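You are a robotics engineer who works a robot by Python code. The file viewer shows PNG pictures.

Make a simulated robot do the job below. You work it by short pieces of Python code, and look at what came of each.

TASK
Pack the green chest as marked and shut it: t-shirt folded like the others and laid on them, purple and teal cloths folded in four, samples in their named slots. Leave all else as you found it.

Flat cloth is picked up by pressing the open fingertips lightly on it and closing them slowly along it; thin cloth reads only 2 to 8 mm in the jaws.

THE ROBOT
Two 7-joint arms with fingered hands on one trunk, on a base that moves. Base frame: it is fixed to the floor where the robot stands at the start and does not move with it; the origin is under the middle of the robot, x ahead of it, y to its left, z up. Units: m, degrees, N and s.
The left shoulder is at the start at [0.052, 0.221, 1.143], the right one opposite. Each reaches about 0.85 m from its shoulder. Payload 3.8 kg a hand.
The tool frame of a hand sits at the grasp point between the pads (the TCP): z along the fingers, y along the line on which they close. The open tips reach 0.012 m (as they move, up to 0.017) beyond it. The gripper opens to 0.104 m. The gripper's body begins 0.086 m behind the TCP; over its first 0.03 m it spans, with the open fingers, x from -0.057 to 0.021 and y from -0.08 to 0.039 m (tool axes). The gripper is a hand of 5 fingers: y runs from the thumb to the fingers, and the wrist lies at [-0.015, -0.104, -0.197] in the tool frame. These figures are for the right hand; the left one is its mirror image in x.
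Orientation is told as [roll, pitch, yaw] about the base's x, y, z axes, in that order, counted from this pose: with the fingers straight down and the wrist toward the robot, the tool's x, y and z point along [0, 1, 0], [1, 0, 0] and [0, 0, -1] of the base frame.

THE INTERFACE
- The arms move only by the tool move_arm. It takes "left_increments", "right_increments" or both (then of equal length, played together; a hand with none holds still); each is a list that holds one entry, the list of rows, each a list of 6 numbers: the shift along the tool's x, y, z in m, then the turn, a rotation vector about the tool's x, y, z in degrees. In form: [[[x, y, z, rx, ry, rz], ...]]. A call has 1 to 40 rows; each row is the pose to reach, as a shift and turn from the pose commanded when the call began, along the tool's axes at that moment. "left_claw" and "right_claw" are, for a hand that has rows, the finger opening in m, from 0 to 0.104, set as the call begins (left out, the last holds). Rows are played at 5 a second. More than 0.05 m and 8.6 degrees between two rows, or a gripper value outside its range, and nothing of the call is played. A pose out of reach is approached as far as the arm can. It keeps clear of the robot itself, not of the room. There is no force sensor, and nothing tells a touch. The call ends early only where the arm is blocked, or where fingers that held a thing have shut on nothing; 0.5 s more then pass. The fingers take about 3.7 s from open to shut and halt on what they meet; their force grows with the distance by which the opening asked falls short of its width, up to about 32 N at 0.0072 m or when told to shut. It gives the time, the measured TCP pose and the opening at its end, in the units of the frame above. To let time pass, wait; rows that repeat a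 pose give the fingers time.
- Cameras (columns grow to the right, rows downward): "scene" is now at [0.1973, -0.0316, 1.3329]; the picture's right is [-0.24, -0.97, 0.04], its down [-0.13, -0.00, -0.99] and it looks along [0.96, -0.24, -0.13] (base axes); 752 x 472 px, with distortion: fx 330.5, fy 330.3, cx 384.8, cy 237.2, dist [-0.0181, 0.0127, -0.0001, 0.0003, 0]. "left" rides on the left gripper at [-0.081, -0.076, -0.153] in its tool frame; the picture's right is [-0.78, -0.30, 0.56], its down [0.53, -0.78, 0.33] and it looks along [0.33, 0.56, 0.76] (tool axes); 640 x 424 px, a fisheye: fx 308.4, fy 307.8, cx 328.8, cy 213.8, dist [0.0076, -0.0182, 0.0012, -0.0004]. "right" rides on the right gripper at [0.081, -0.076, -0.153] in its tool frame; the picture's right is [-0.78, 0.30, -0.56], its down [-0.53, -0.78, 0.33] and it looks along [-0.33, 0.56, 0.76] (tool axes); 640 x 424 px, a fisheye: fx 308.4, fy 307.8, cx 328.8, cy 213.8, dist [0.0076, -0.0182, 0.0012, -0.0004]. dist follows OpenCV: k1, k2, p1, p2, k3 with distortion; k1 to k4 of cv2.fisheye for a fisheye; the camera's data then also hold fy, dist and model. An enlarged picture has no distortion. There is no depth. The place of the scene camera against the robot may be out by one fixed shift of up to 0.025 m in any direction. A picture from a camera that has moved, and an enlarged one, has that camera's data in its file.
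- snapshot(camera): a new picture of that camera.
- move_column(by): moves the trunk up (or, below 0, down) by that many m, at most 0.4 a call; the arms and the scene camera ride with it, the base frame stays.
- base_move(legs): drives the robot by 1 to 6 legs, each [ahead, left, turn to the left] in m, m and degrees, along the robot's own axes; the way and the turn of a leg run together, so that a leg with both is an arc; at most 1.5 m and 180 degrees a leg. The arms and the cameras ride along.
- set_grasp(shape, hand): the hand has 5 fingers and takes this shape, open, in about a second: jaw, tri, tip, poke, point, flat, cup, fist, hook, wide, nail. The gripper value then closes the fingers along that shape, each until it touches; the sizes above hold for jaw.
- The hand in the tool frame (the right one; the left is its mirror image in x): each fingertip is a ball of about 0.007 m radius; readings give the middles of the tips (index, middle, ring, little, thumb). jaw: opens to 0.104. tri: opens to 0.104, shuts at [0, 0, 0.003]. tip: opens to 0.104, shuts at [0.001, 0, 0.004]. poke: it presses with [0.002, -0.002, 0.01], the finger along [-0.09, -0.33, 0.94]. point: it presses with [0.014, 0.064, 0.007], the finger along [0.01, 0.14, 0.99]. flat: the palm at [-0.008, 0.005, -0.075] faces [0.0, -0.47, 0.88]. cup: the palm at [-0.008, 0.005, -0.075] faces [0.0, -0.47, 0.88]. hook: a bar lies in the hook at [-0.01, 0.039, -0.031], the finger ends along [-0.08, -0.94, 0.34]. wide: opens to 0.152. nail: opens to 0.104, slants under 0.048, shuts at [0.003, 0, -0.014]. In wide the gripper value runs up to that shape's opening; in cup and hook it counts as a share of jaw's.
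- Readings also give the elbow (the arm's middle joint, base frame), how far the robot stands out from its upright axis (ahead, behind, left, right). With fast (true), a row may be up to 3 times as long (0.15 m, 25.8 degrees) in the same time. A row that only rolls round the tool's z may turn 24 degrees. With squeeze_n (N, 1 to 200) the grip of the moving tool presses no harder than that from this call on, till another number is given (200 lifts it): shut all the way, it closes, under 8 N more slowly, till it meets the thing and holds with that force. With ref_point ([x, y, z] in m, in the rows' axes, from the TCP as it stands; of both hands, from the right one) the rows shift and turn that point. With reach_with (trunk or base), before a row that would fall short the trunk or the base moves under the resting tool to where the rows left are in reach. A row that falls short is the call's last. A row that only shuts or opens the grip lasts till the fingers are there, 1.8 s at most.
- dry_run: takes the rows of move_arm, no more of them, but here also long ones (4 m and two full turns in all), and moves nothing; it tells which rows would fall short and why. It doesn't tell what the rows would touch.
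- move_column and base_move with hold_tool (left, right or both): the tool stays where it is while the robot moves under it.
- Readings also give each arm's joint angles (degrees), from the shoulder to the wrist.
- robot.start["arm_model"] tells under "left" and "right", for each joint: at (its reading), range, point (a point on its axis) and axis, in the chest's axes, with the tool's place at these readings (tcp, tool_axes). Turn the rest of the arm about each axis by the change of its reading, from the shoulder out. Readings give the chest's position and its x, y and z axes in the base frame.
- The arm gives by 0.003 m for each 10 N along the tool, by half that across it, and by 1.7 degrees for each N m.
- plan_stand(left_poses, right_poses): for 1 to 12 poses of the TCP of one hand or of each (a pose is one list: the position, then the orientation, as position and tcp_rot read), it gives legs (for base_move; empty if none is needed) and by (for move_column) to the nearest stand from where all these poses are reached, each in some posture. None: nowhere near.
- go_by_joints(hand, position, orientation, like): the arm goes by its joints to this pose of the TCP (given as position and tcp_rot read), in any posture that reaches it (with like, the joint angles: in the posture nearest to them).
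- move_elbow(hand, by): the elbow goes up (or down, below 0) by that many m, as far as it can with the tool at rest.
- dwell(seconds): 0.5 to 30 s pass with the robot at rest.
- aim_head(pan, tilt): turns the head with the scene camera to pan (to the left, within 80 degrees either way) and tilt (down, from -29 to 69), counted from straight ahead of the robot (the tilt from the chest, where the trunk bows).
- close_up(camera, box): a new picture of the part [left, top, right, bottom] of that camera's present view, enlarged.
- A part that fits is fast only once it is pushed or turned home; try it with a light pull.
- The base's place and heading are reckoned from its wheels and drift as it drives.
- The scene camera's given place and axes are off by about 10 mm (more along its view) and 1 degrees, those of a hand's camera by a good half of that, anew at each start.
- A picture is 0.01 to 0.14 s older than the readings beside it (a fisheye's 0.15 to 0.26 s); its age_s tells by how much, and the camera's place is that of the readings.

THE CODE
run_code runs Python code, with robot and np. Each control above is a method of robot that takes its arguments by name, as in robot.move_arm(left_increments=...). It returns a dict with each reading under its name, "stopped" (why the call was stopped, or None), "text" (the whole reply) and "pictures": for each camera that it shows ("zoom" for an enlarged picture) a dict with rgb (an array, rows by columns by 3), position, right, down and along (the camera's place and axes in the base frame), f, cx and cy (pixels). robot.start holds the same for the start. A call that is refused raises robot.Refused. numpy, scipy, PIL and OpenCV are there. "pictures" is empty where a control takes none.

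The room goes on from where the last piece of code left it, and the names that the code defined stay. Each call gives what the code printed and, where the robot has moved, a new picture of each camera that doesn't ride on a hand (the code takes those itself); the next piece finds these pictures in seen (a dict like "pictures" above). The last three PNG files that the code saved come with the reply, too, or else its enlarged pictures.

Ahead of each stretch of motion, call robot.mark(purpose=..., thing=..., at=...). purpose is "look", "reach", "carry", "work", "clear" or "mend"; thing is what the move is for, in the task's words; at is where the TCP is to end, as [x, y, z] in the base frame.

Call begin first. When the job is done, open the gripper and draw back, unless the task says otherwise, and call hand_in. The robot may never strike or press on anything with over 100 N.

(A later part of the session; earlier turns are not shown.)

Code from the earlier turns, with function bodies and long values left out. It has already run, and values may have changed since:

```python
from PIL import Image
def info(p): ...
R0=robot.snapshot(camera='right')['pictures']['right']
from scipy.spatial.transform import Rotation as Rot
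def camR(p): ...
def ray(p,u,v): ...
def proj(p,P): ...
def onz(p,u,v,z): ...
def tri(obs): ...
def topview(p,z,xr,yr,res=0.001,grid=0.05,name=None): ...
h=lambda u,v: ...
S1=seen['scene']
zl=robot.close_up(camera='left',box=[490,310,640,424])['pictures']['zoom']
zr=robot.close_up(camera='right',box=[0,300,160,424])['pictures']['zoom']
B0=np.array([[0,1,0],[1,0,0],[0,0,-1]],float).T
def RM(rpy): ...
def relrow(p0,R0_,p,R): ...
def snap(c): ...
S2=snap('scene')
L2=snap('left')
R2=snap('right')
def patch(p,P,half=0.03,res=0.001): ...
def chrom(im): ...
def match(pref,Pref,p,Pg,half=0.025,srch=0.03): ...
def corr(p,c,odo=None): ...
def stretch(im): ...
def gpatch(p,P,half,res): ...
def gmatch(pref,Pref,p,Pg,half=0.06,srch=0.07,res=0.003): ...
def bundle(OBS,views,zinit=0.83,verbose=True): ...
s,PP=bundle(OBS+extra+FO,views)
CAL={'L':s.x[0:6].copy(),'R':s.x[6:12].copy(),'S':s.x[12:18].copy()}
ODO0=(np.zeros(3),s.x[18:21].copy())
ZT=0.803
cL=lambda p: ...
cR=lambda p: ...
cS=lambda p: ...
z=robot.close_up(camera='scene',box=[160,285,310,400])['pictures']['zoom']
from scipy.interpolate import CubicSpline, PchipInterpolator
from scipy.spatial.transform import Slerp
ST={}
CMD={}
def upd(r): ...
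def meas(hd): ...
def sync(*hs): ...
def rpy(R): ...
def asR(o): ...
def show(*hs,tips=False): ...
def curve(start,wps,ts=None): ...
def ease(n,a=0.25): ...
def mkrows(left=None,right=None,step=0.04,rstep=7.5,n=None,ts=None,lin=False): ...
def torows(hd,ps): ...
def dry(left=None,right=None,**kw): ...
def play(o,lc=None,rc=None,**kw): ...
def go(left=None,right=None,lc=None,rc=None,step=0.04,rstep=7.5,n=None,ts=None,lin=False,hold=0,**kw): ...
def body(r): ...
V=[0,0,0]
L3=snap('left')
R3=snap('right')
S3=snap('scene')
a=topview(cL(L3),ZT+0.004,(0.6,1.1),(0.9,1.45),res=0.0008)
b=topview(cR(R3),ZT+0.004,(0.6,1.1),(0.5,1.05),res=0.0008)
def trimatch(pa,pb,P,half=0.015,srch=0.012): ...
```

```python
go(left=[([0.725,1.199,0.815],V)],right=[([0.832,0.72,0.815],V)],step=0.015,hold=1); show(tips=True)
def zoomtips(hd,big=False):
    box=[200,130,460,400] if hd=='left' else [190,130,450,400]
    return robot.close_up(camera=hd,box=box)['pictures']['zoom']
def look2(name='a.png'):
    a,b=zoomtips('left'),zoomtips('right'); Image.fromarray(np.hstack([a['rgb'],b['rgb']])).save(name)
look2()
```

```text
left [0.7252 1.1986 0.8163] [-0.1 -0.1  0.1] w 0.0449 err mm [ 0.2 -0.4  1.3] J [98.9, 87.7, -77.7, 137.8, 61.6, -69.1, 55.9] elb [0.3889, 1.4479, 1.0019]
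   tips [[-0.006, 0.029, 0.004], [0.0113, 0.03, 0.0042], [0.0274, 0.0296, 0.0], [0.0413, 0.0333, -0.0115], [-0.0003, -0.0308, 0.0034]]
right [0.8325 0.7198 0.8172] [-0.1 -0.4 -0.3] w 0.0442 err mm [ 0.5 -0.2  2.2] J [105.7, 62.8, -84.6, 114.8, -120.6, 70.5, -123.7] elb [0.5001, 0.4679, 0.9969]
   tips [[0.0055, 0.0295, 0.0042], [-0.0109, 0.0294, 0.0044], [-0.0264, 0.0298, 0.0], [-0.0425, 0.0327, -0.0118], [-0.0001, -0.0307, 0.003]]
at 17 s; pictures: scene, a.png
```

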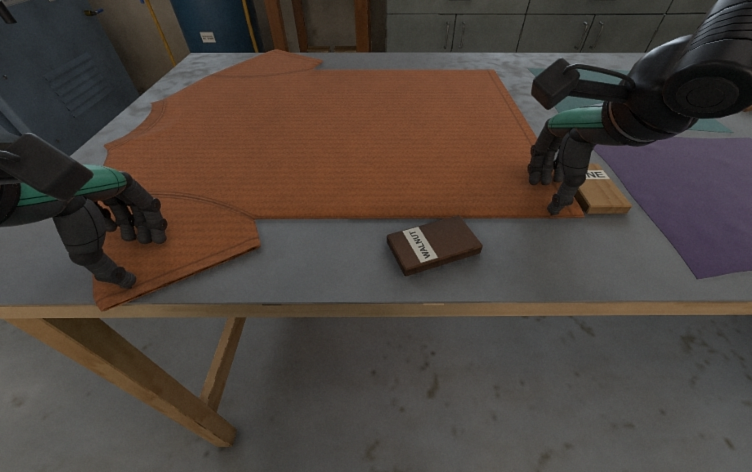

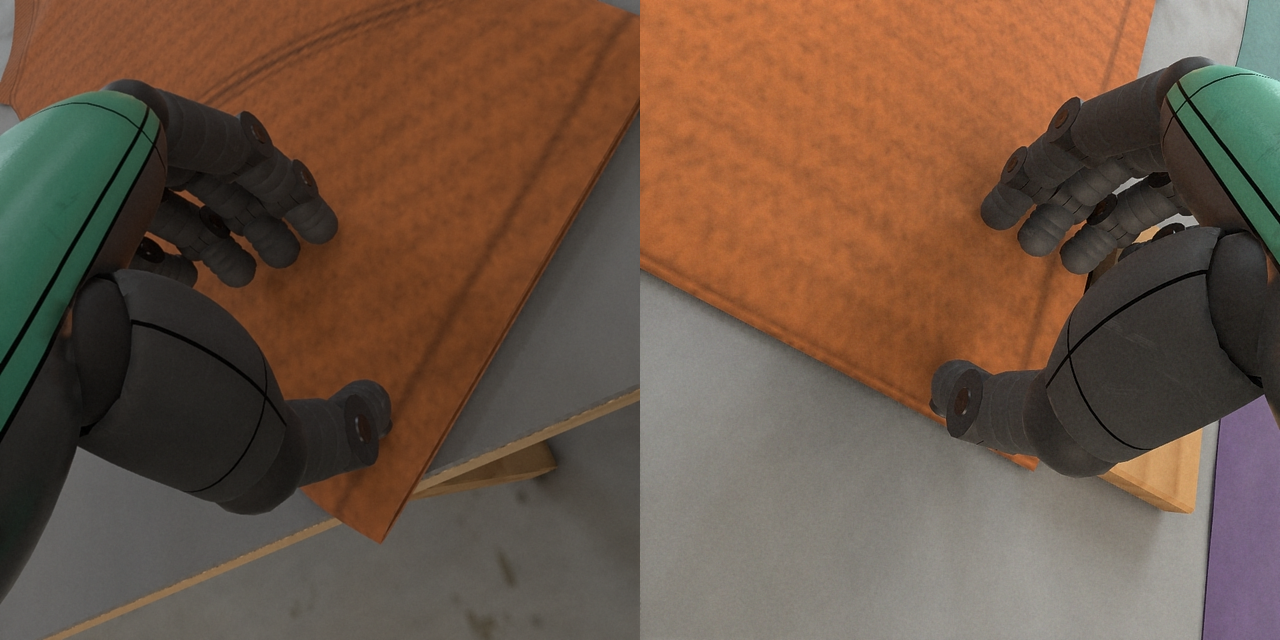

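```python
go(left=[([0.725,1.199,0.8135],V)],right=[([0.832,0.72,0.8145],V)],n=2,hold=8,lc=0,rc=0); show(tips=True)
look2()
```

```text
left [0.7252 1.1989 0.8168] [ 0.  -0.2  0.2] w 0.0 err mm [ 0.2 -0.1  3.3] J [98.9, 87.6, -77.6, 137.7, 61.5, -69.2, 55.9] elb [0.3902, 1.4482, 1.0021]
   tips [[-0.0071, 0.0053, 0.0046], [0.0099, 0.0003, 0.0061], [0.0269, -0.0015, 0.0004], [0.0435, 0.0008, -0.0117], [-0.0017, -0.0061, 0.0045]]
right [0.8314 0.7202 0.818 ] [ 0.  -0.3 -0.3] w 0.0 err mm [-0.6  0.2  3.5] J [105.8, 62.8, -84.5, 114.8, -120.3, 70.6, -123.8] elb [0.5001, 0.4679, 0.9969]
   tips [[0.0066, 0.0061, 0.0046], [-0.0101, 0.0033, 0.0038], [-0.0271, 0.0003, 0.0006], [-0.0432, 0.0021, -0.0122], [0.0007, -0.0094, 0.0039]]
at 22 s; pictures: scene, a.png
```

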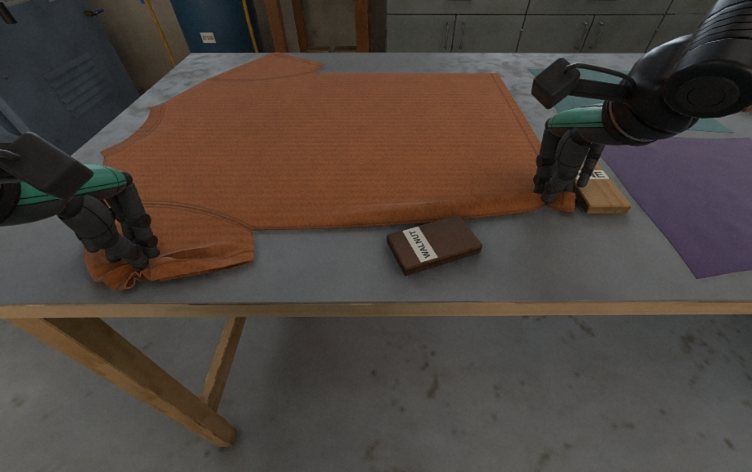

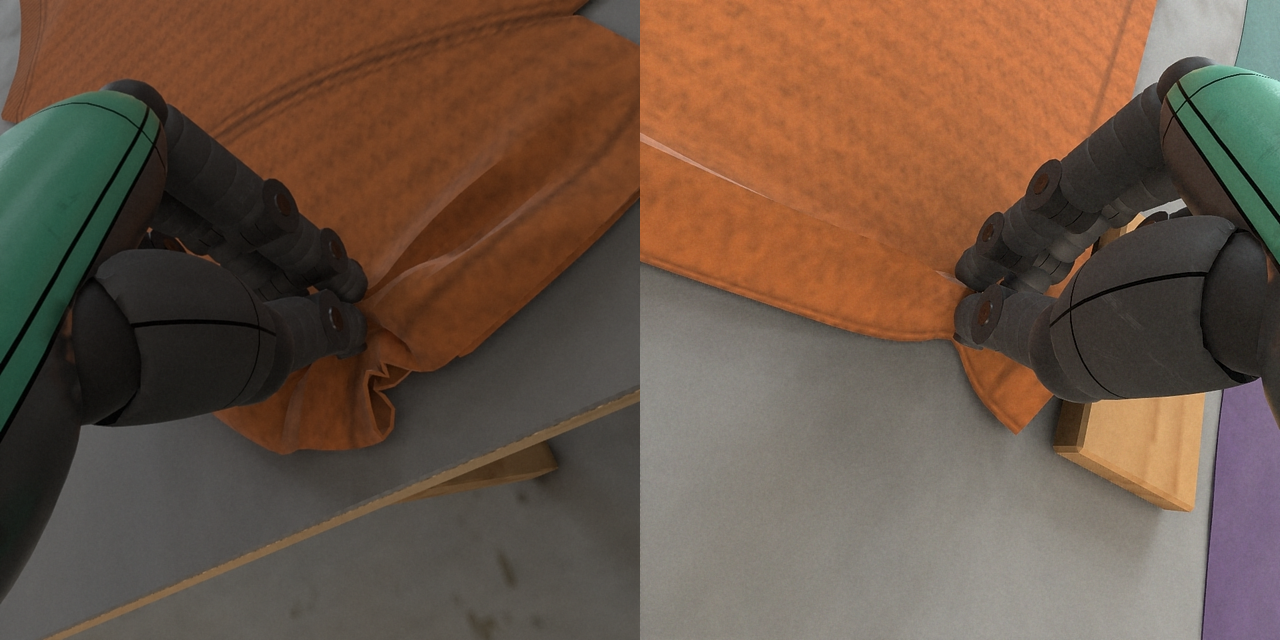

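```python
robot.mark(purpose="work", thing="t-shirt near side", at=[0.725,1.199,0.865])
go(left=[([0.727,1.199,0.865],V)],right=[([0.835,0.72,0.865],V)],step=0.012); show(tips=True)
look2()
```

```text
left [0.7269 1.1991 0.8658] [-0.1 -0.1  0.1] w 0.0 err mm [-0.1  0.1  0.8] J [103.1, 86.2, -71.8, 136.1, 69.9, -75.5, 52.6] elb [0.3959, 1.4471, 1.0082]
   tips [[-0.0085, 0.0066, 0.0049], [0.0097, -0.0014, 0.004], [0.0269, -0.0015, 0.0004], [0.0435, 0.0008, -0.0117], [-0.0017, -0.0046, 0.0037]]
right [0.835  0.7197 0.8656] [ 0.  -0.1 -0.3] w 0.0 err mm [ 0.  -0.3  0.6] J [111.1, 61.7, -82.7, 113.0, -114.5, 75.1, -126.7] elb [0.504, 0.4711, 1.0142]
   tips [[0.0071, 0.0052, 0.0052], [-0.0102, 0.005, 0.0047], [-0.0271, 0.0003, 0.0006], [-0.0432, 0.0021, -0.0122], [-0.0002, -0.0067, 0.0029]]
at 24 s; pictures: scene, a.png
```

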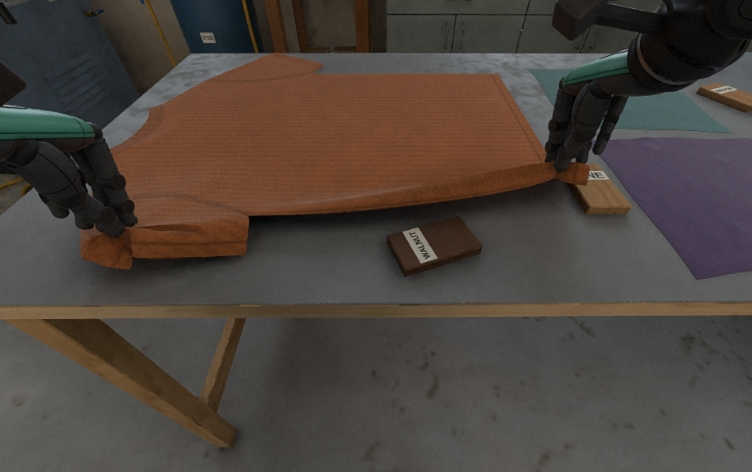

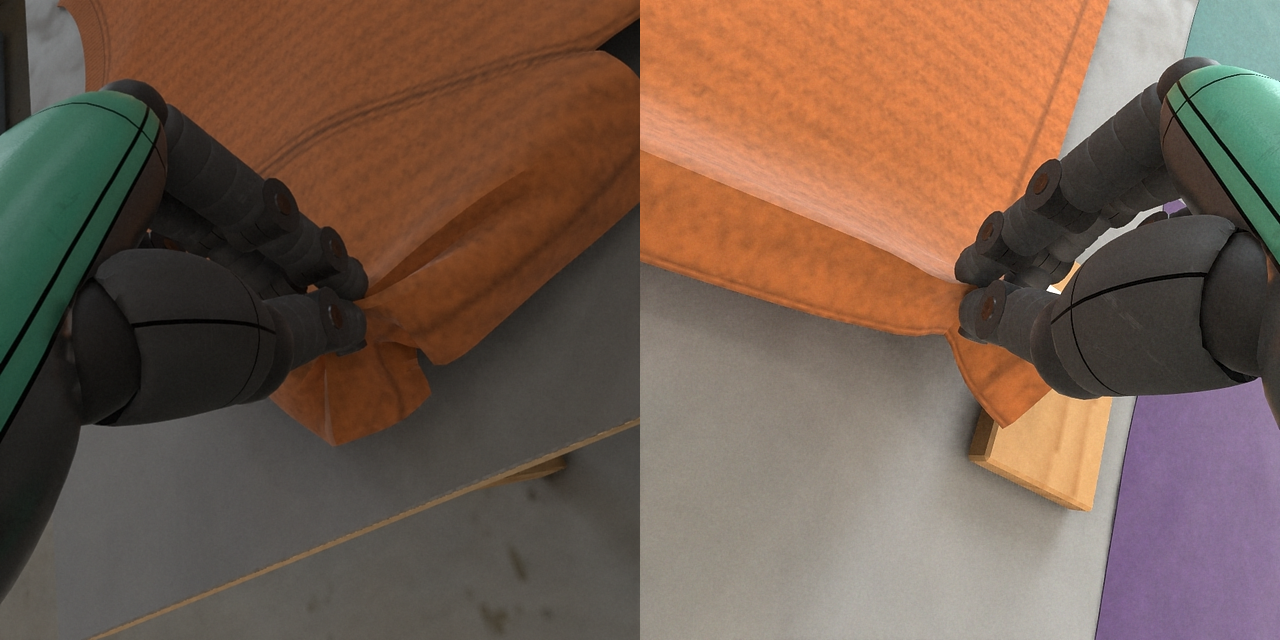

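```python
robot.mark(purpose="work", thing="t-shirt near side", at=[0.69,1.199,0.935])
Lw=[([0.715,1.199,0.91],V),([0.69,1.199,0.935],V)]; Rw=[([0.815,0.72,0.895],V),([0.785,0.72,0.905],V)]
print(dry(Lw,Rw,step=0.015))
go(Lw,Rw,step=0.015); show()
S4=snap('scene')
topview(cS(S4),ZT+0.003,(0.6,1.5),(0.5,1.5),res=0.001,grid=0.05,name='b.png')
```

```text
(7, ['every row is in reach'])
left [0.6898 1.1992 0.9354] [ 0.  -0.1  0.1] w 0.0 err mm [-0.2  0.2  0.4] J [109.9, 88.0, -62.5, 138.3, 82.7, -85.5, 50.7] elb [0.3838, 1.4481, 1.0179]
right [0.7857 0.7199 0.905 ] [-0.1 -0.1 -0.3] w 0.0 err mm [ 0.7 -0.1  0. ] J [114.5, 67.0, -78.5, 122.2, -109.5, 81.7, -124.7] elb [0.4802, 0.457, 1.0239]
at 26 s; pictures: scene, b.png
```

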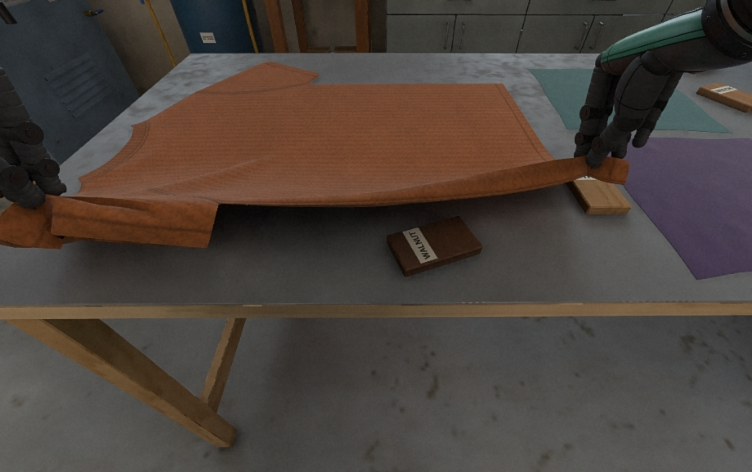

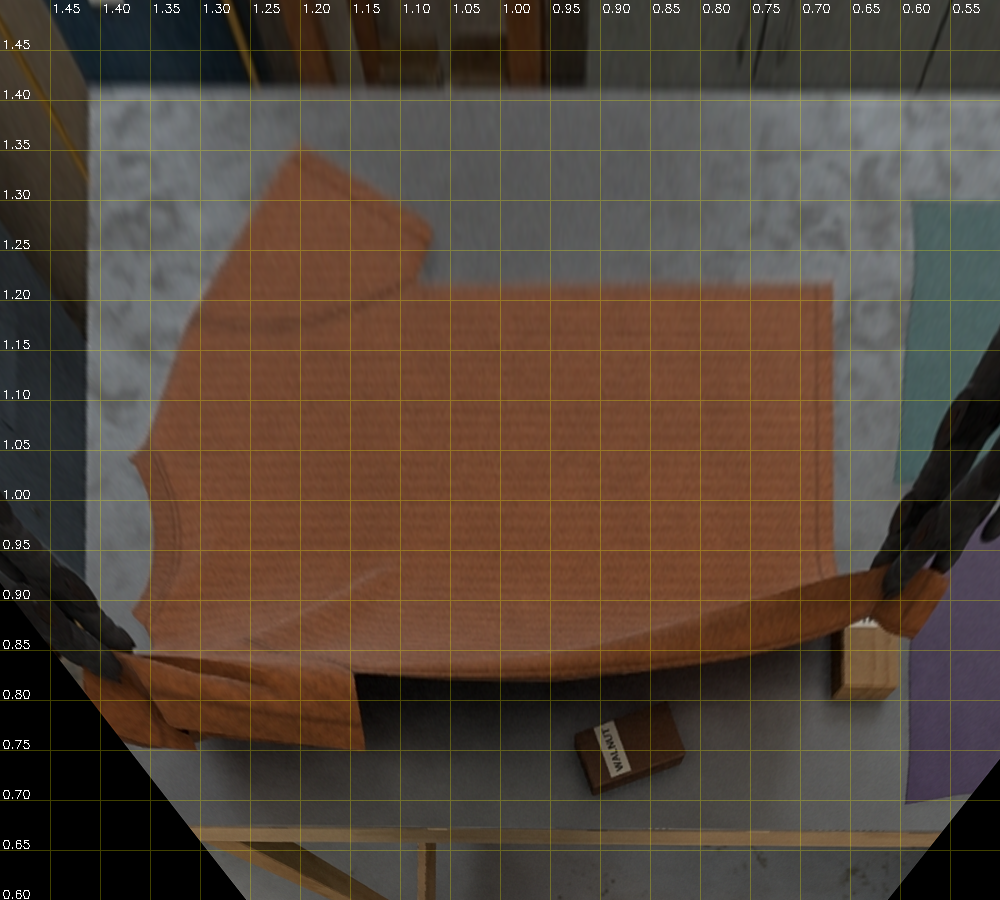

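```python
robot.mark(purpose="work", thing="t-shirt near side", at=[0.946,1.2,0.83])
Lw=[([0.666,1.2,0.935],V),([0.72,1.201,0.955],V),([0.80,1.201,0.965],V),([0.87,1.201,0.945],V),([0.925,1.2,0.89],V),([0.946,1.2,0.835],V)]
Rw=[([0.761,0.719,0.905],V),([0.785,0.718,0.895],V),([0.808,0.718,0.875],V),([0.826,0.718,0.858],V),([0.839,0.718,0.845],V),([0.845,0.719,0.83],V)]
ts=[0.14,0.32,0.5,0.67,0.85,1.0]
print(dry(Lw,Rw,step=0.025,ts=ts))
go(Lw,Rw,step=0.025,ts=ts); show()
S4=snap('scene');L4=snap('left');R4=snap('right')
topview(cS(S4),ZT+0.005,(0.6,1.5),(0.5,1.5),res=0.001,grid=0.05,name='b.png')
Image.fromarray(np.hstack([L4['rgb'],R4['rgb']])).save('a.png')
```

```text
(24, ['every row is in reach'])
left [0.9464 1.199  0.8369] [-0.1 -0.1  0.1] w 0.0 err mm [ 0.4 -1.   1.9] J [99.9, 50.7, -72.5, 84.4, 62.9, -68.7, 34.9] elb [0.553, 1.3639, 0.9811]
right [0.8451 0.7187 0.8308] [ 0.   0.  -0.3] w 0.0 err mm [ 0.1 -0.3  0.8] J [107.0, 61.0, -83.9, 111.5, -118.4, 71.4, -126.0] elb [0.507, 0.473, 1.0021]
at 31 s; pictures: scene, b.png, a.png
```

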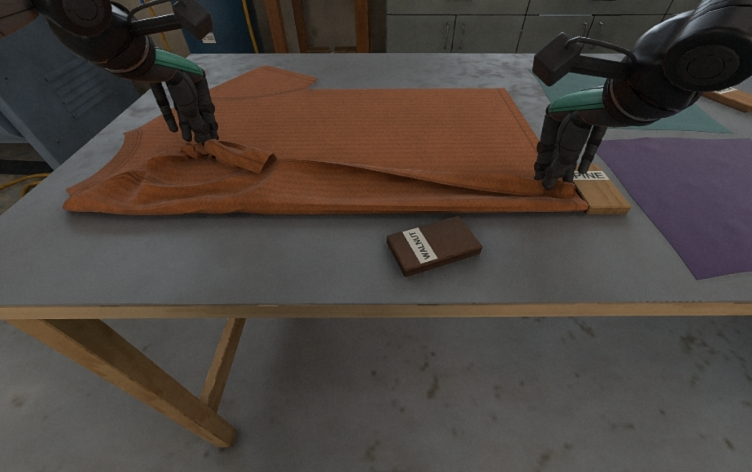

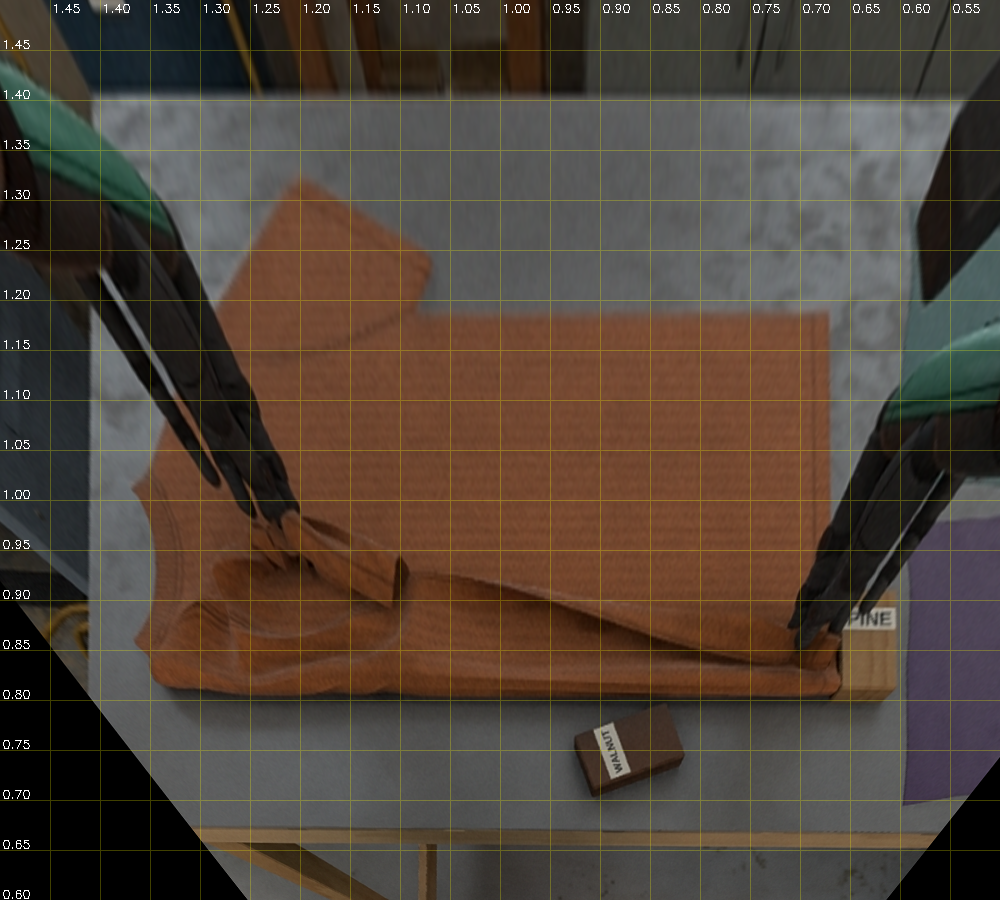

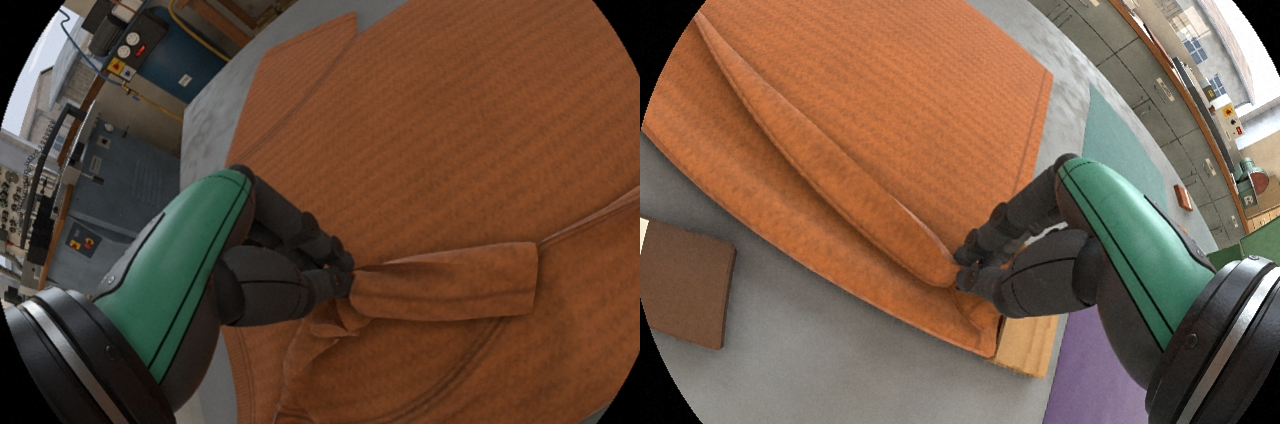

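```python
robot.mark(purpose="clear", thing="t-shirt near side", at=[0.99,1.2,0.93])
go([([0.968,1.2,0.835],V)],[([0.867,0.719,0.83],V)],n=7,lin=True,lc=0.04,rc=0.04)
go([([0.985,1.2,0.87],V),([0.99,1.2,0.95],V)],[([0.885,0.719,0.865],V),([0.92,0.719,0.95],V)],step=0.025); show()
S4=snap('scene');L4=snap('left');R4=snap('right')
topview(cS(S4),ZT+0.005,(0.6,1.5),(0.5,1.5),res=0.001,grid=0.05,name='b.png')
Image.fromarray(np.hstack([L4['rgb'],R4['rgb']])).save('a.png')
```

```text
left [0.9898 1.1992 0.9513] [-0.1 -0.2  0. ] w 0.0409 err mm [-0.2 -0.8  1.3] J [112.8, 37.9, -69.7, 62.6, 67.4, -77.3, 23.0] elb [0.5928, 1.313, 1.0308]
right [0.9201 0.719  0.9502] [ 0.   0.1 -0.2] w 0.0409 err mm [0.1 0.  0.2] J [116.9, 45.9, -77.6, 85.8, -109.0, 79.9, -140.8] elb [0.5611, 0.524, 1.0419]
at 35 s; pictures: scene, b.png, a.png
```

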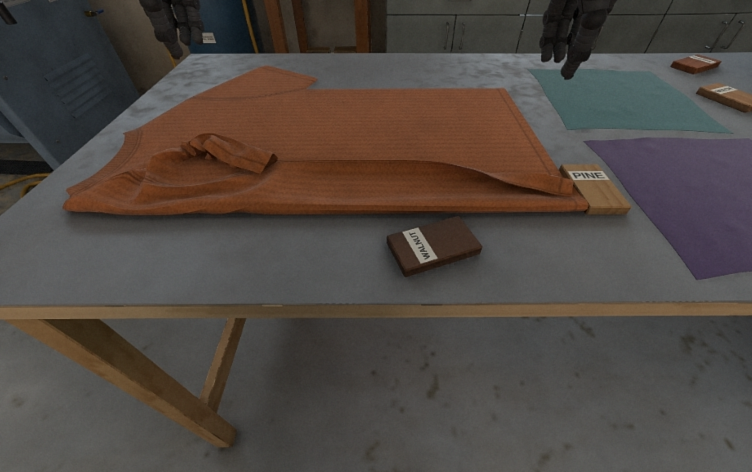

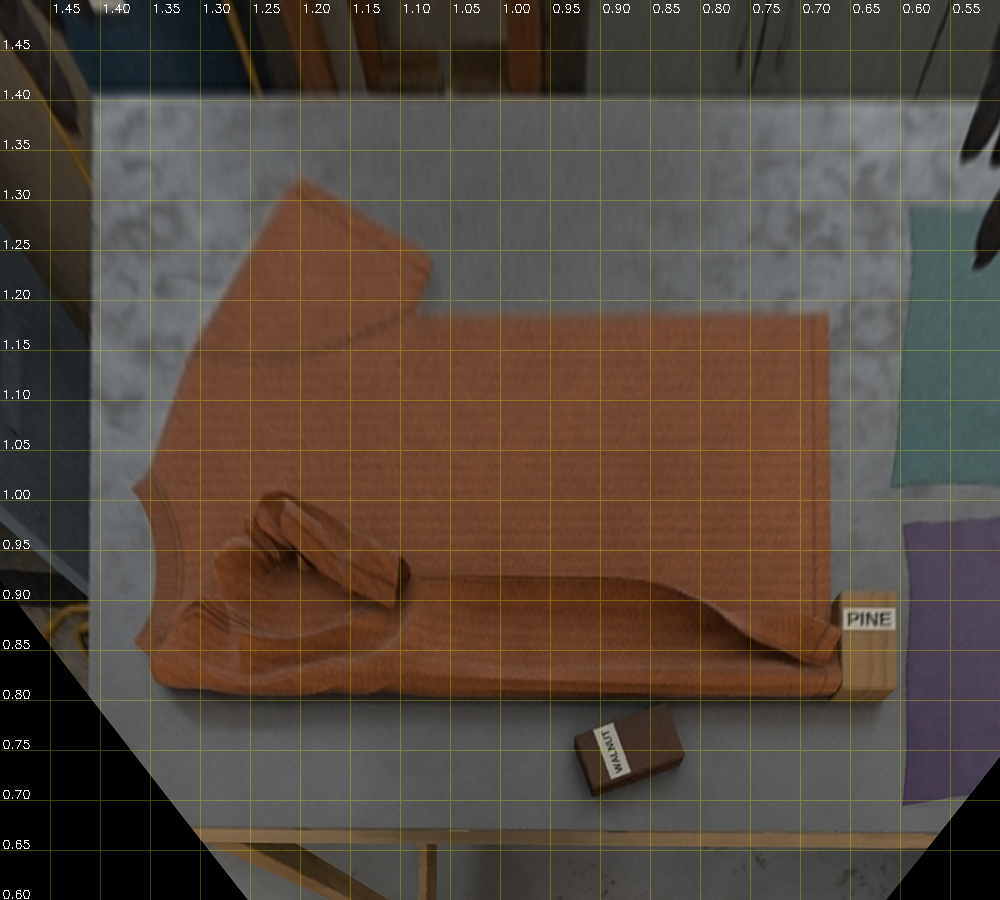

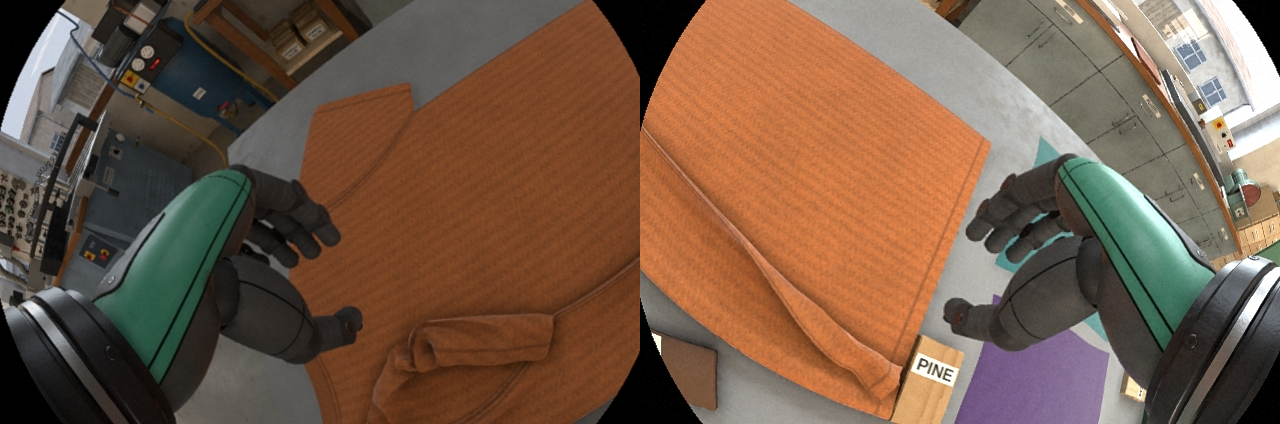

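```python
def cu(c,box,name=None):
    z=robot.close_up(camera=c,box=box)['pictures']['zoom']
    if name: Image.fromarray(z['rgb']).save(name)
    return z
z1=cu('scene',[55,100,295,230],'a.png'); z2=cu('left',[340,280,580,424],'b.png'); z3=cu('scene',[430,130,620,230],'c.png')
```

```text
at 35 s; pictures: a.png, b.png, c.png
```

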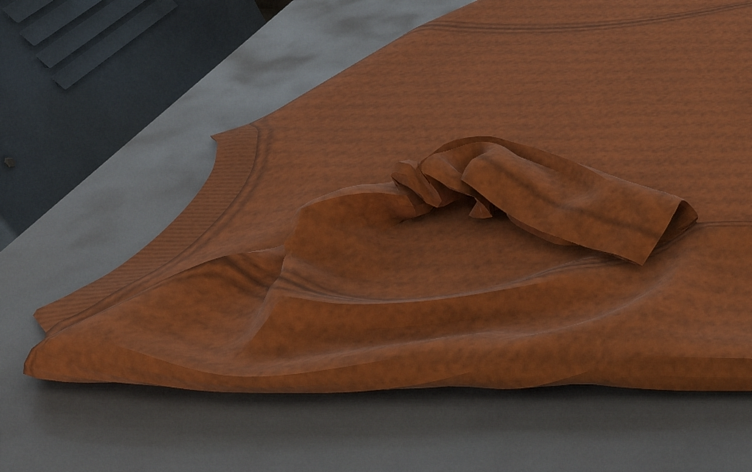

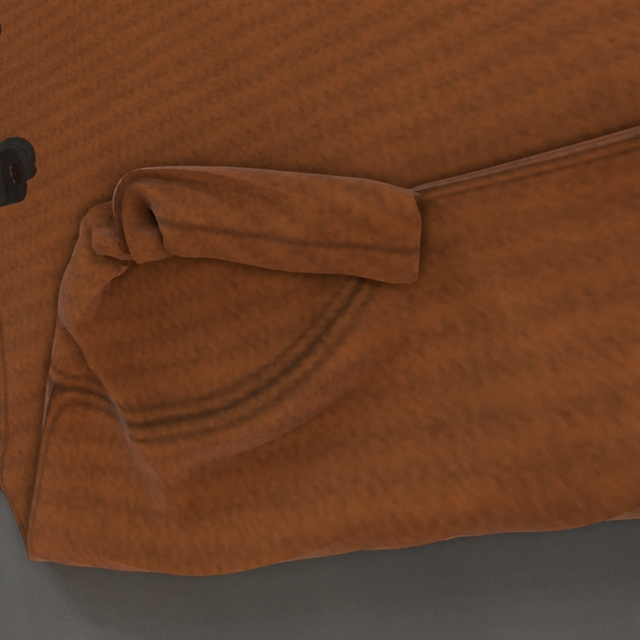

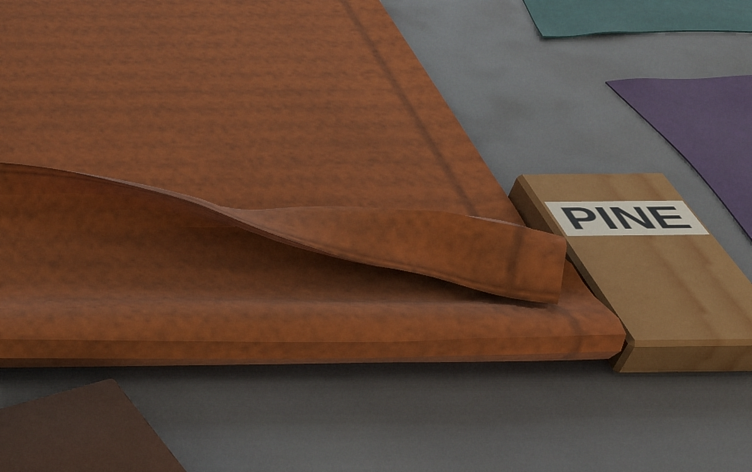

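```python
robot.mark(purpose="reach", thing="t-shirt far side", at=[1.285,1.178,0.88])
body(robot.move_column(by=-0.06)); show()
upd(robot.aim_head(pan=0,tilt=62))
S5=snap('scene'); print(info(S5))
z1=cu('left',[480,300,640,424]); z2=cu('right',[0,300,160,424])
Image.fromarray(np.hstack([z1['rgb'],z2['rgb']])).save('a.png')
```

```text
base [0.2455, 0.9363, -0.6] chest [0.3365, 0.9364, 0.9436] bow 25.4 travel [-0.042, 0.415] out [0.81, 0.38, 0.43, 0.5]
left [0.9887 1.1998 0.896 ] [-0.2 -0.5 -0. ] w 0.0409 err mm [0. 0. 0.] J [102.3, 31.4, -33.8, 71.8, 43.5, -94.8, 17.3] elb [0.6329, 1.2929, 0.8919]
right [0.919  0.7184 0.8936] [ 0.1 -0.2 -0.3] w 0.0409 err mm [0. 0. 0.] J [116.5, 47.5, -64.4, 92.5, -113.4, 88.5, -140.1] elb [0.5869, 0.516, 0.944]
{'position': [0.4745, 0.9353, 0.9666], 'right': [-0.0086, -1.0, 0.0003], 'down': [-0.9989, 0.0086, -0.0459], 'along': [0.0459, -0.0007, -0.9989], 'f': 330.5, 'cx': 384.8, 'cy': 237.2, 'fy': 330.3, 'dist': [-0.0181, 0.0127, -0.0001, 0.0003, 0.0], 'model': 'radial', 'age_s': 0.124}
at 38 s; pictures: scene, a.png
```

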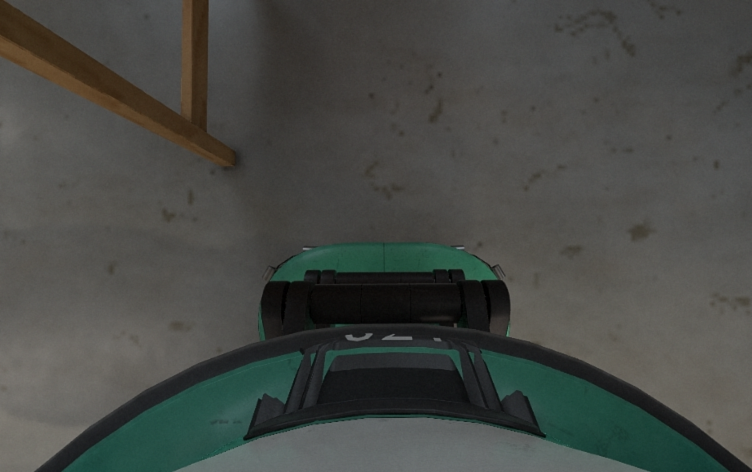

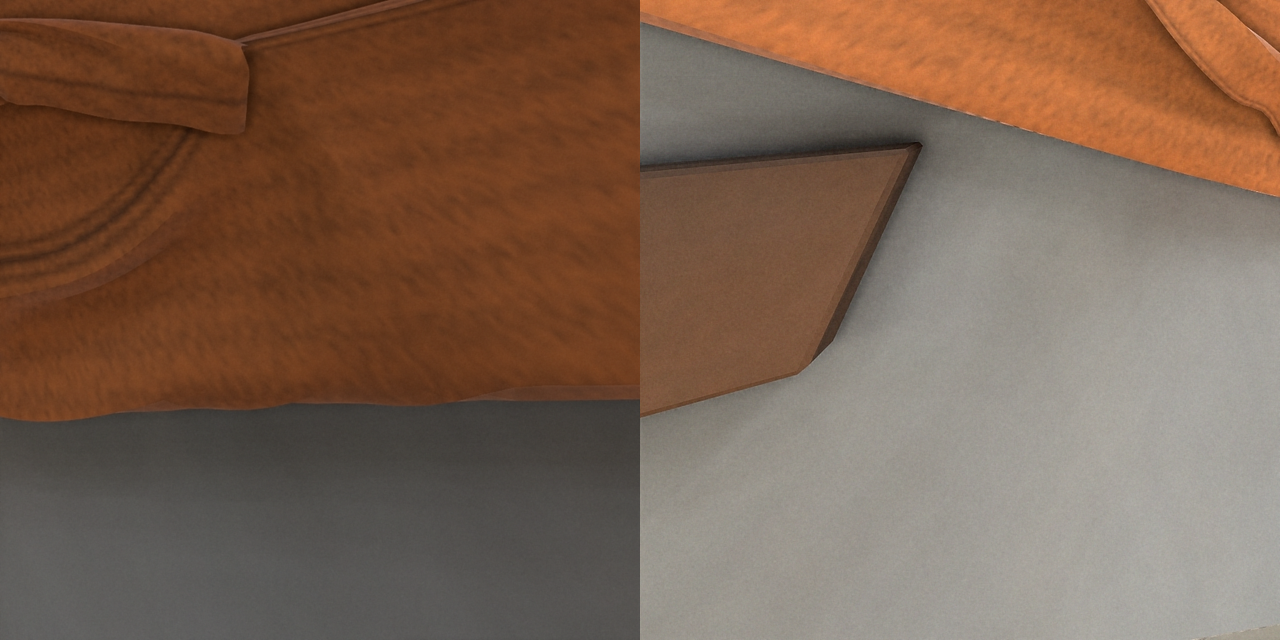

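```python
upd(robot.aim_head(pan=0,tilt=8))
body(robot.base_move(legs=[[0.2,0.0,0.6]])); show()
L5=snap('left');R5=snap('right')
a=topview(cL(L5),ZT+0.003,(0.95,1.45),(0.9,1.45),res=0.0008);b=topview(cR(R5),ZT+0.003,(0.95,1.45),(0.5,1.05),res=0.0008)
Image.fromarray(np.hstack([a,b])).save('b.png')
```

```text
base [0.4443, 0.9344, 0.2] chest [0.5383, 0.9369, 0.9435] bow 25.4 travel [-0.042, 0.414] out [0.81, 0.38, 0.43, 0.5]
left [1.1878 1.2072 0.8927] [-0.1 -0.3  0.6] w 0.0409 err mm [0. 0. 0.] J [102.2, 31.4, -33.9, 71.7, 43.5, -94.7, 17.3] elb [0.8301, 1.297, 0.8909]
right [1.1233 0.7253 0.8912] [0.1 0.  0.3] w 0.0409 err mm [0. 0. 0.] J [116.4, 47.4, -64.5, 92.4, -113.4, 88.5, -140.2] elb [0.7932, 0.52, 0.943]
at 42 s; pictures: scene, b.png
```

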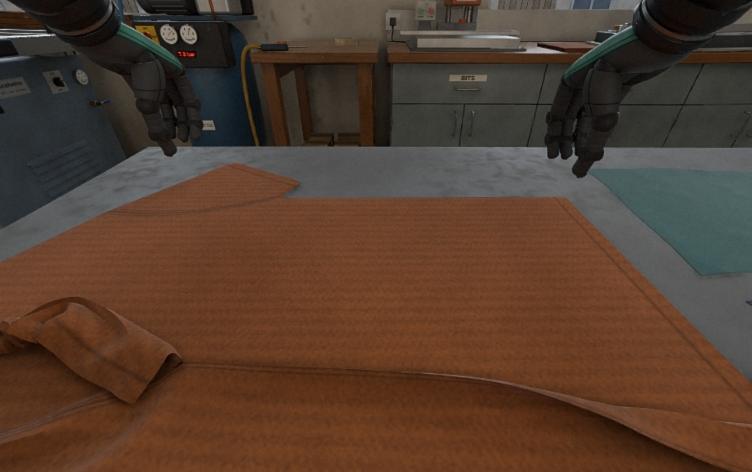

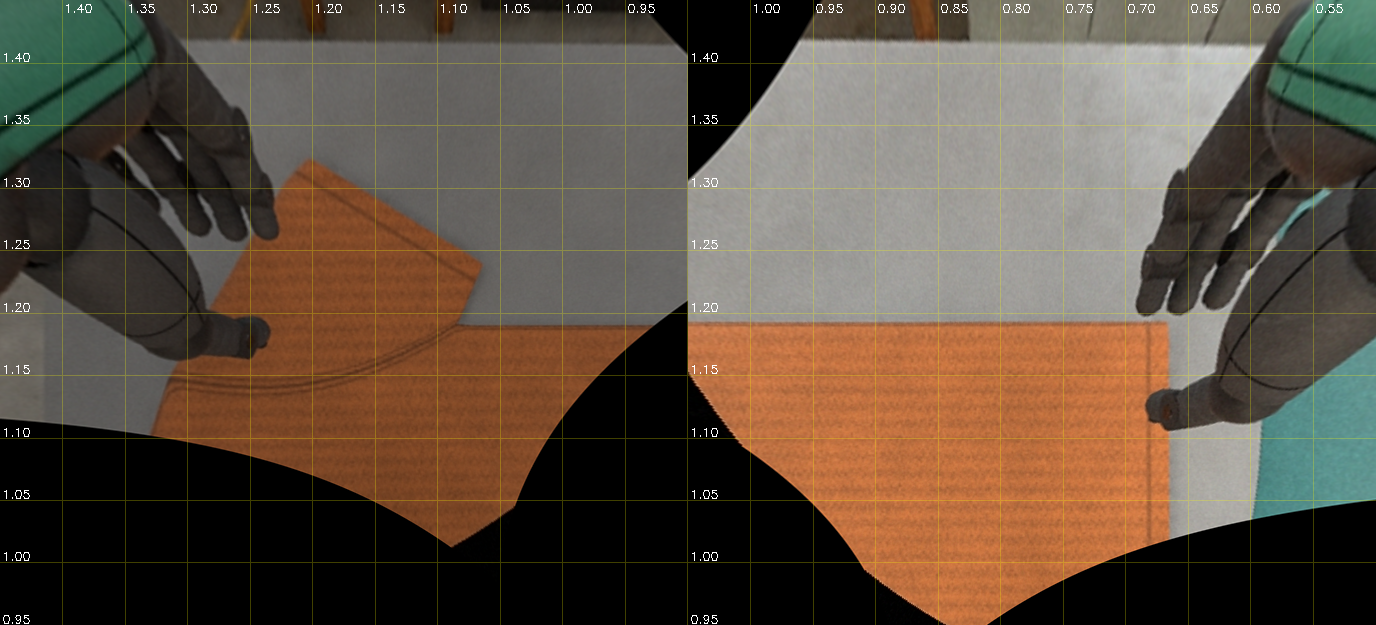

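```python
robot.mark(purpose="reach", thing="t-shirt far side", at=[1.288,1.19,0.815])
VL=[0,-2,0]
Lw=[([1.275,1.191,0.86],VL),([1.288,1.19,0.8155],VL)]; Rw=[([1.163,0.695,0.86],V),([1.168,0.692,0.8155],V)]
d=dry(Lw,Rw,step=0.02,ts=[0.55,1]); print(d)
if d[1]==['every row is in reach']:
    go(Lw,Rw,step=0.02,ts=[0.55,1],lc=0.028,rc=0.028,hold=1); show(tips=True); look2()
```

```text
(13, ['every row is in reach'])
left [1.2884 1.1891 0.8176] [ 0.  -2.1 -0.1] w 0.0232 err mm [ 0.4 -0.9  2.1] J [109.2, 15.5, -37.6, 33.9, 37.8, -71.2, 6.2] elb [0.8611, 1.2191, 0.919]
   tips [[-0.0062, 0.0149, 0.0033], [0.0107, 0.0174, 0.0017], [0.0268, 0.0145, 0.0], [0.0429, 0.0167, -0.0125], [-0.0006, -0.0106, 0.0013]]
right [1.168  0.6915 0.8168] [0.  0.  0.2] w 0.0283 err mm [ 0.  -0.5  1.3] J [109.4, 47.8, -67.0, 84.9, -116.8, 77.3, -145.7] elb [0.7918, 0.5179, 0.9151]
   tips [[0.0062, 0.0209, 0.0036], [-0.0111, 0.0208, 0.0038], [-0.0275, 0.0222, 0.0002], [-0.0425, 0.0244, -0.0113], [0.0007, -0.0224, 0.0022]]
at 46 s; pictures: scene, a.png
```

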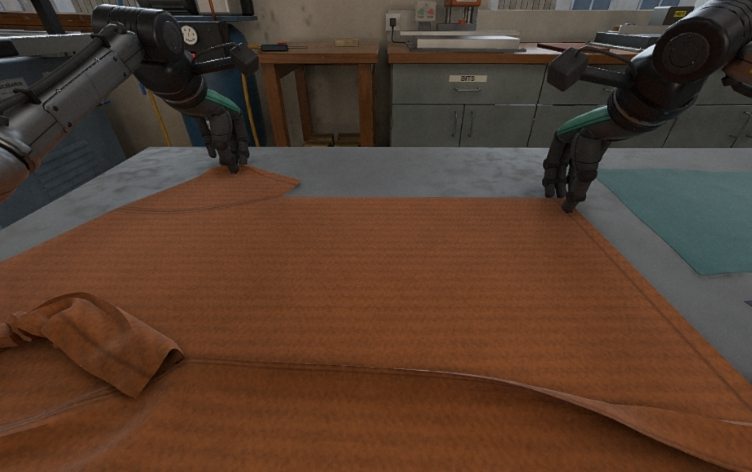

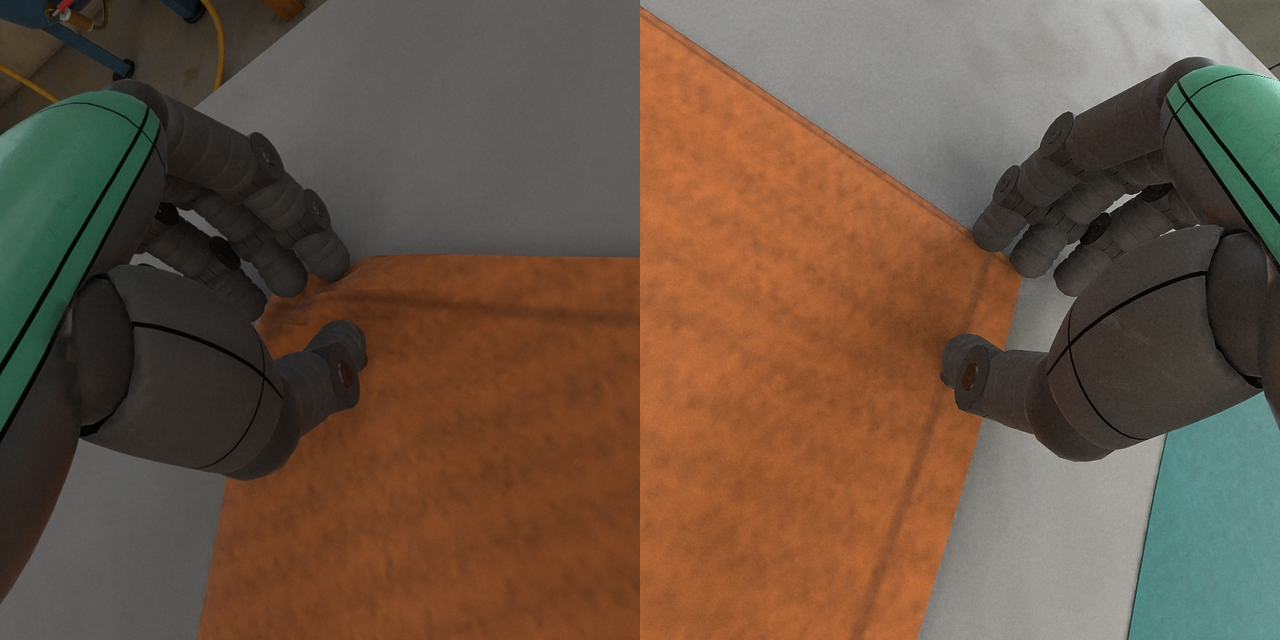

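```python
go([([1.288,1.19,0.816],VL)],[([1.169,0.692,0.8145],V)],n=1,hold=5,lc=0,rc=0); show(tips=True)
look2('a.png')
robot.mark(purpose="work", thing="t-shirt far side", at=[1.28,1.19,0.855])
go([([1.28,1.19,0.855],VL)],[([1.163,0.692,0.845],V)],step=0.012); show(tips=True)
look2('b.png')
```

```text
left [1.288  1.1913 0.8185] [ 0.  -2.2  0. ] w 0.0039 err mm [0.  1.3 2.5] J [109.2, 15.6, -37.5, 34.0, 37.8, -71.2, 6.2] elb [0.8609, 1.2198, 0.918]
   tips [[-0.0073, 0.0143, 0.0054], [0.0106, 0.0011, 0.0003], [0.0267, 0.0054, 0.0005], [0.0434, 0.006, -0.0122], [-0.0013, 0.0051, -0.0028]]
right [1.1686 0.6926 0.8174] [0.1 0.  0.3] w 0.0 err mm [-0.4  0.6  2.9] J [109.5, 47.6, -67.0, 84.6, -116.7, 77.3, -145.9] elb [0.7927, 0.5189, 0.9149]
   tips [[0.0049, 0.0035, 0.0038], [-0.0109, 0.0032, 0.004], [-0.0279, 0.0002, -0.0001], [-0.0426, 0.0027, -0.0116], [-0.0017, -0.006, 0.0042]]
left [1.2804 1.1898 0.8551] [-0.  -1.9 -0.1] w 0.0012 err mm [ 0.4 -0.2  0.1] J [112.3, 15.8, -36.9, 35.2, 37.8, -75.6, 6.3] elb [0.861, 1.221, 0.9341]
   tips [[-0.0093, 0.0127, 0.0057], [0.0099, 0.0012, 0.0014], [0.0277, 0.0027, -0.0008], [0.0428, 0.0033, -0.0118], [-0.0012, 0.0065, -0.0035]]
right [1.1636 0.6922 0.8449] [0.  0.1 0.2] w 0.0 err mm [ 0.6  0.2 -0.1] J [112.1, 47.3, -65.9, 84.6, -115.4, 80.6, -146.4] elb [0.794, 0.52, 0.926]
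   tips [[0.0081, 0.0008, 0.0043], [-0.0115, 0.0041, 0.0035], [-0.0274, 0.0034, 0.0001], [-0.0425, 0.006, -0.0121], [-0.0024, 0.0013, -0.0003]]
at 49 s; pictures: scene, a.png, b.png
```

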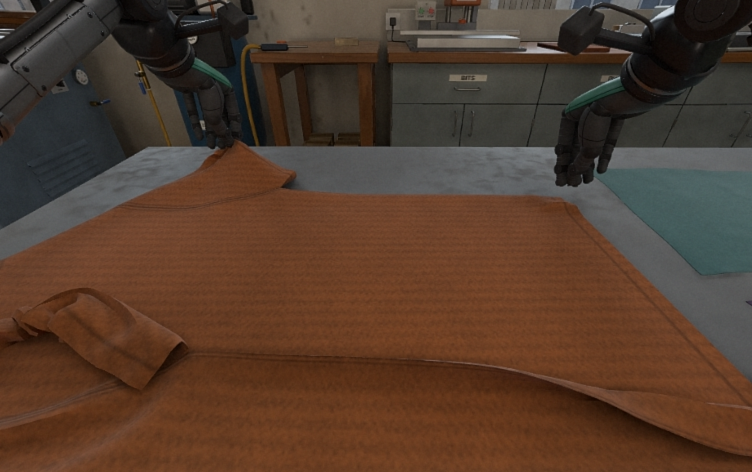

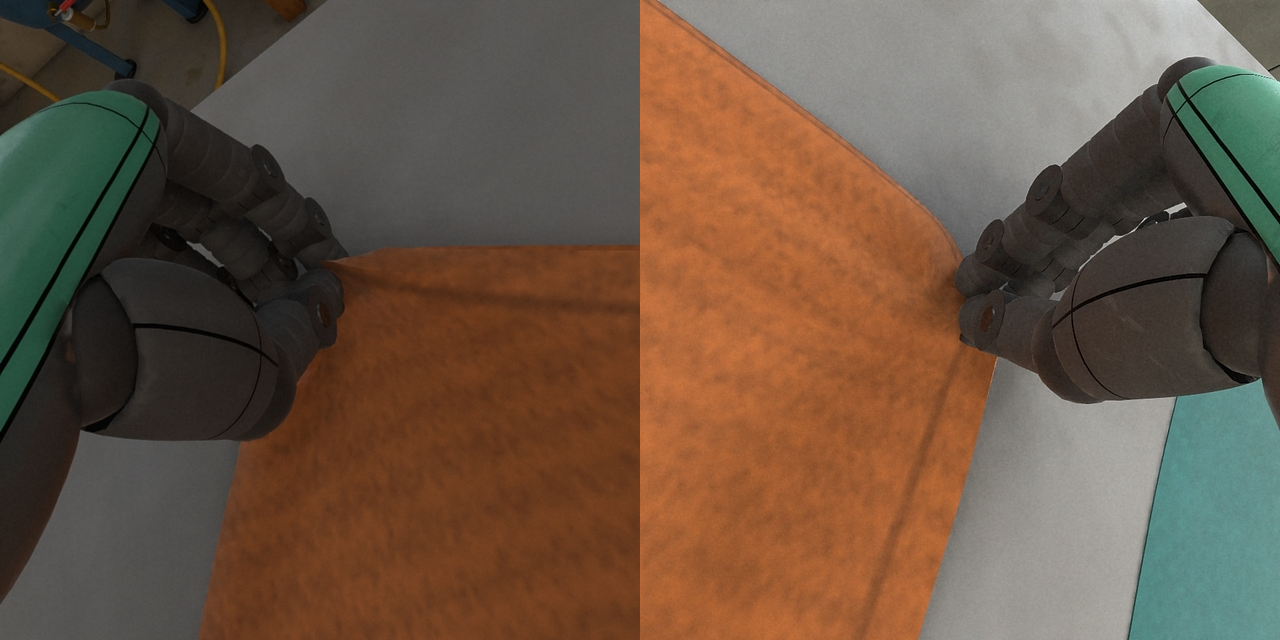

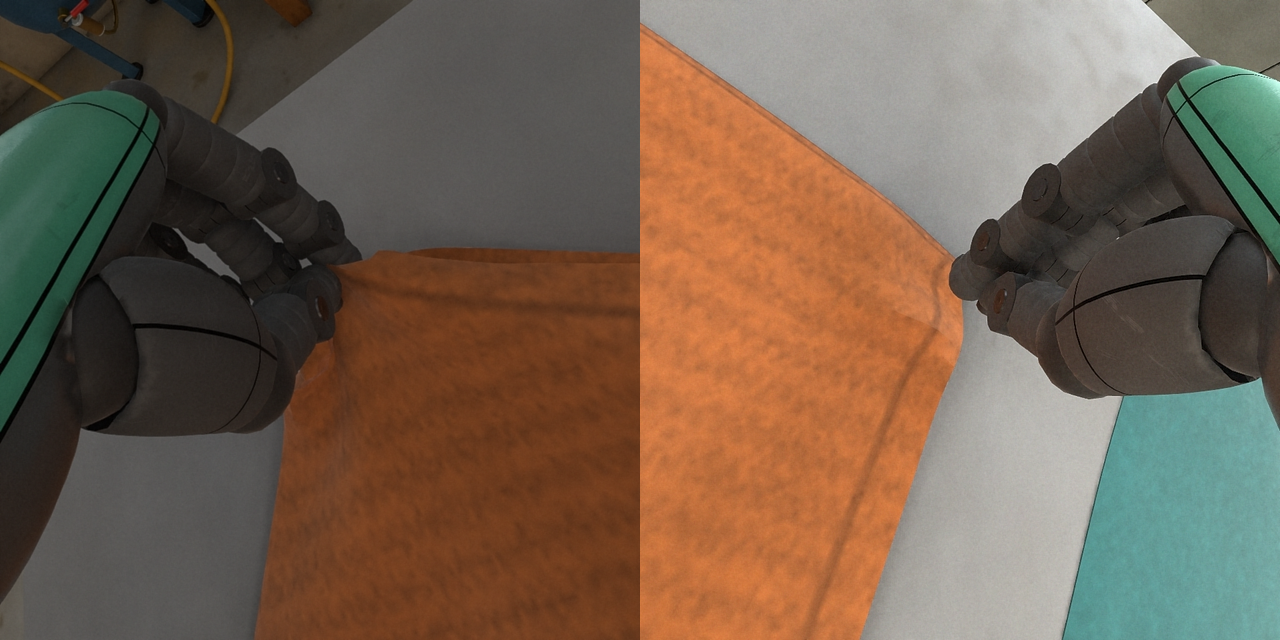

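```python
R5=snap('right'); L5=snap('left')
a=topview(cL(L5),ZT+0.003,(1.0,1.4),(0.9,1.35),res=0.0007);b=topview(cR(R5),ZT+0.003,(1.0,1.4),(0.55,1.0),res=0.0007)
Image.fromarray(np.hstack([a,b])).save('b.png')
z=cu('scene',[500,150,640,240],'a.png')
```

```text
at 50 s; pictures: b.png, a.png
```

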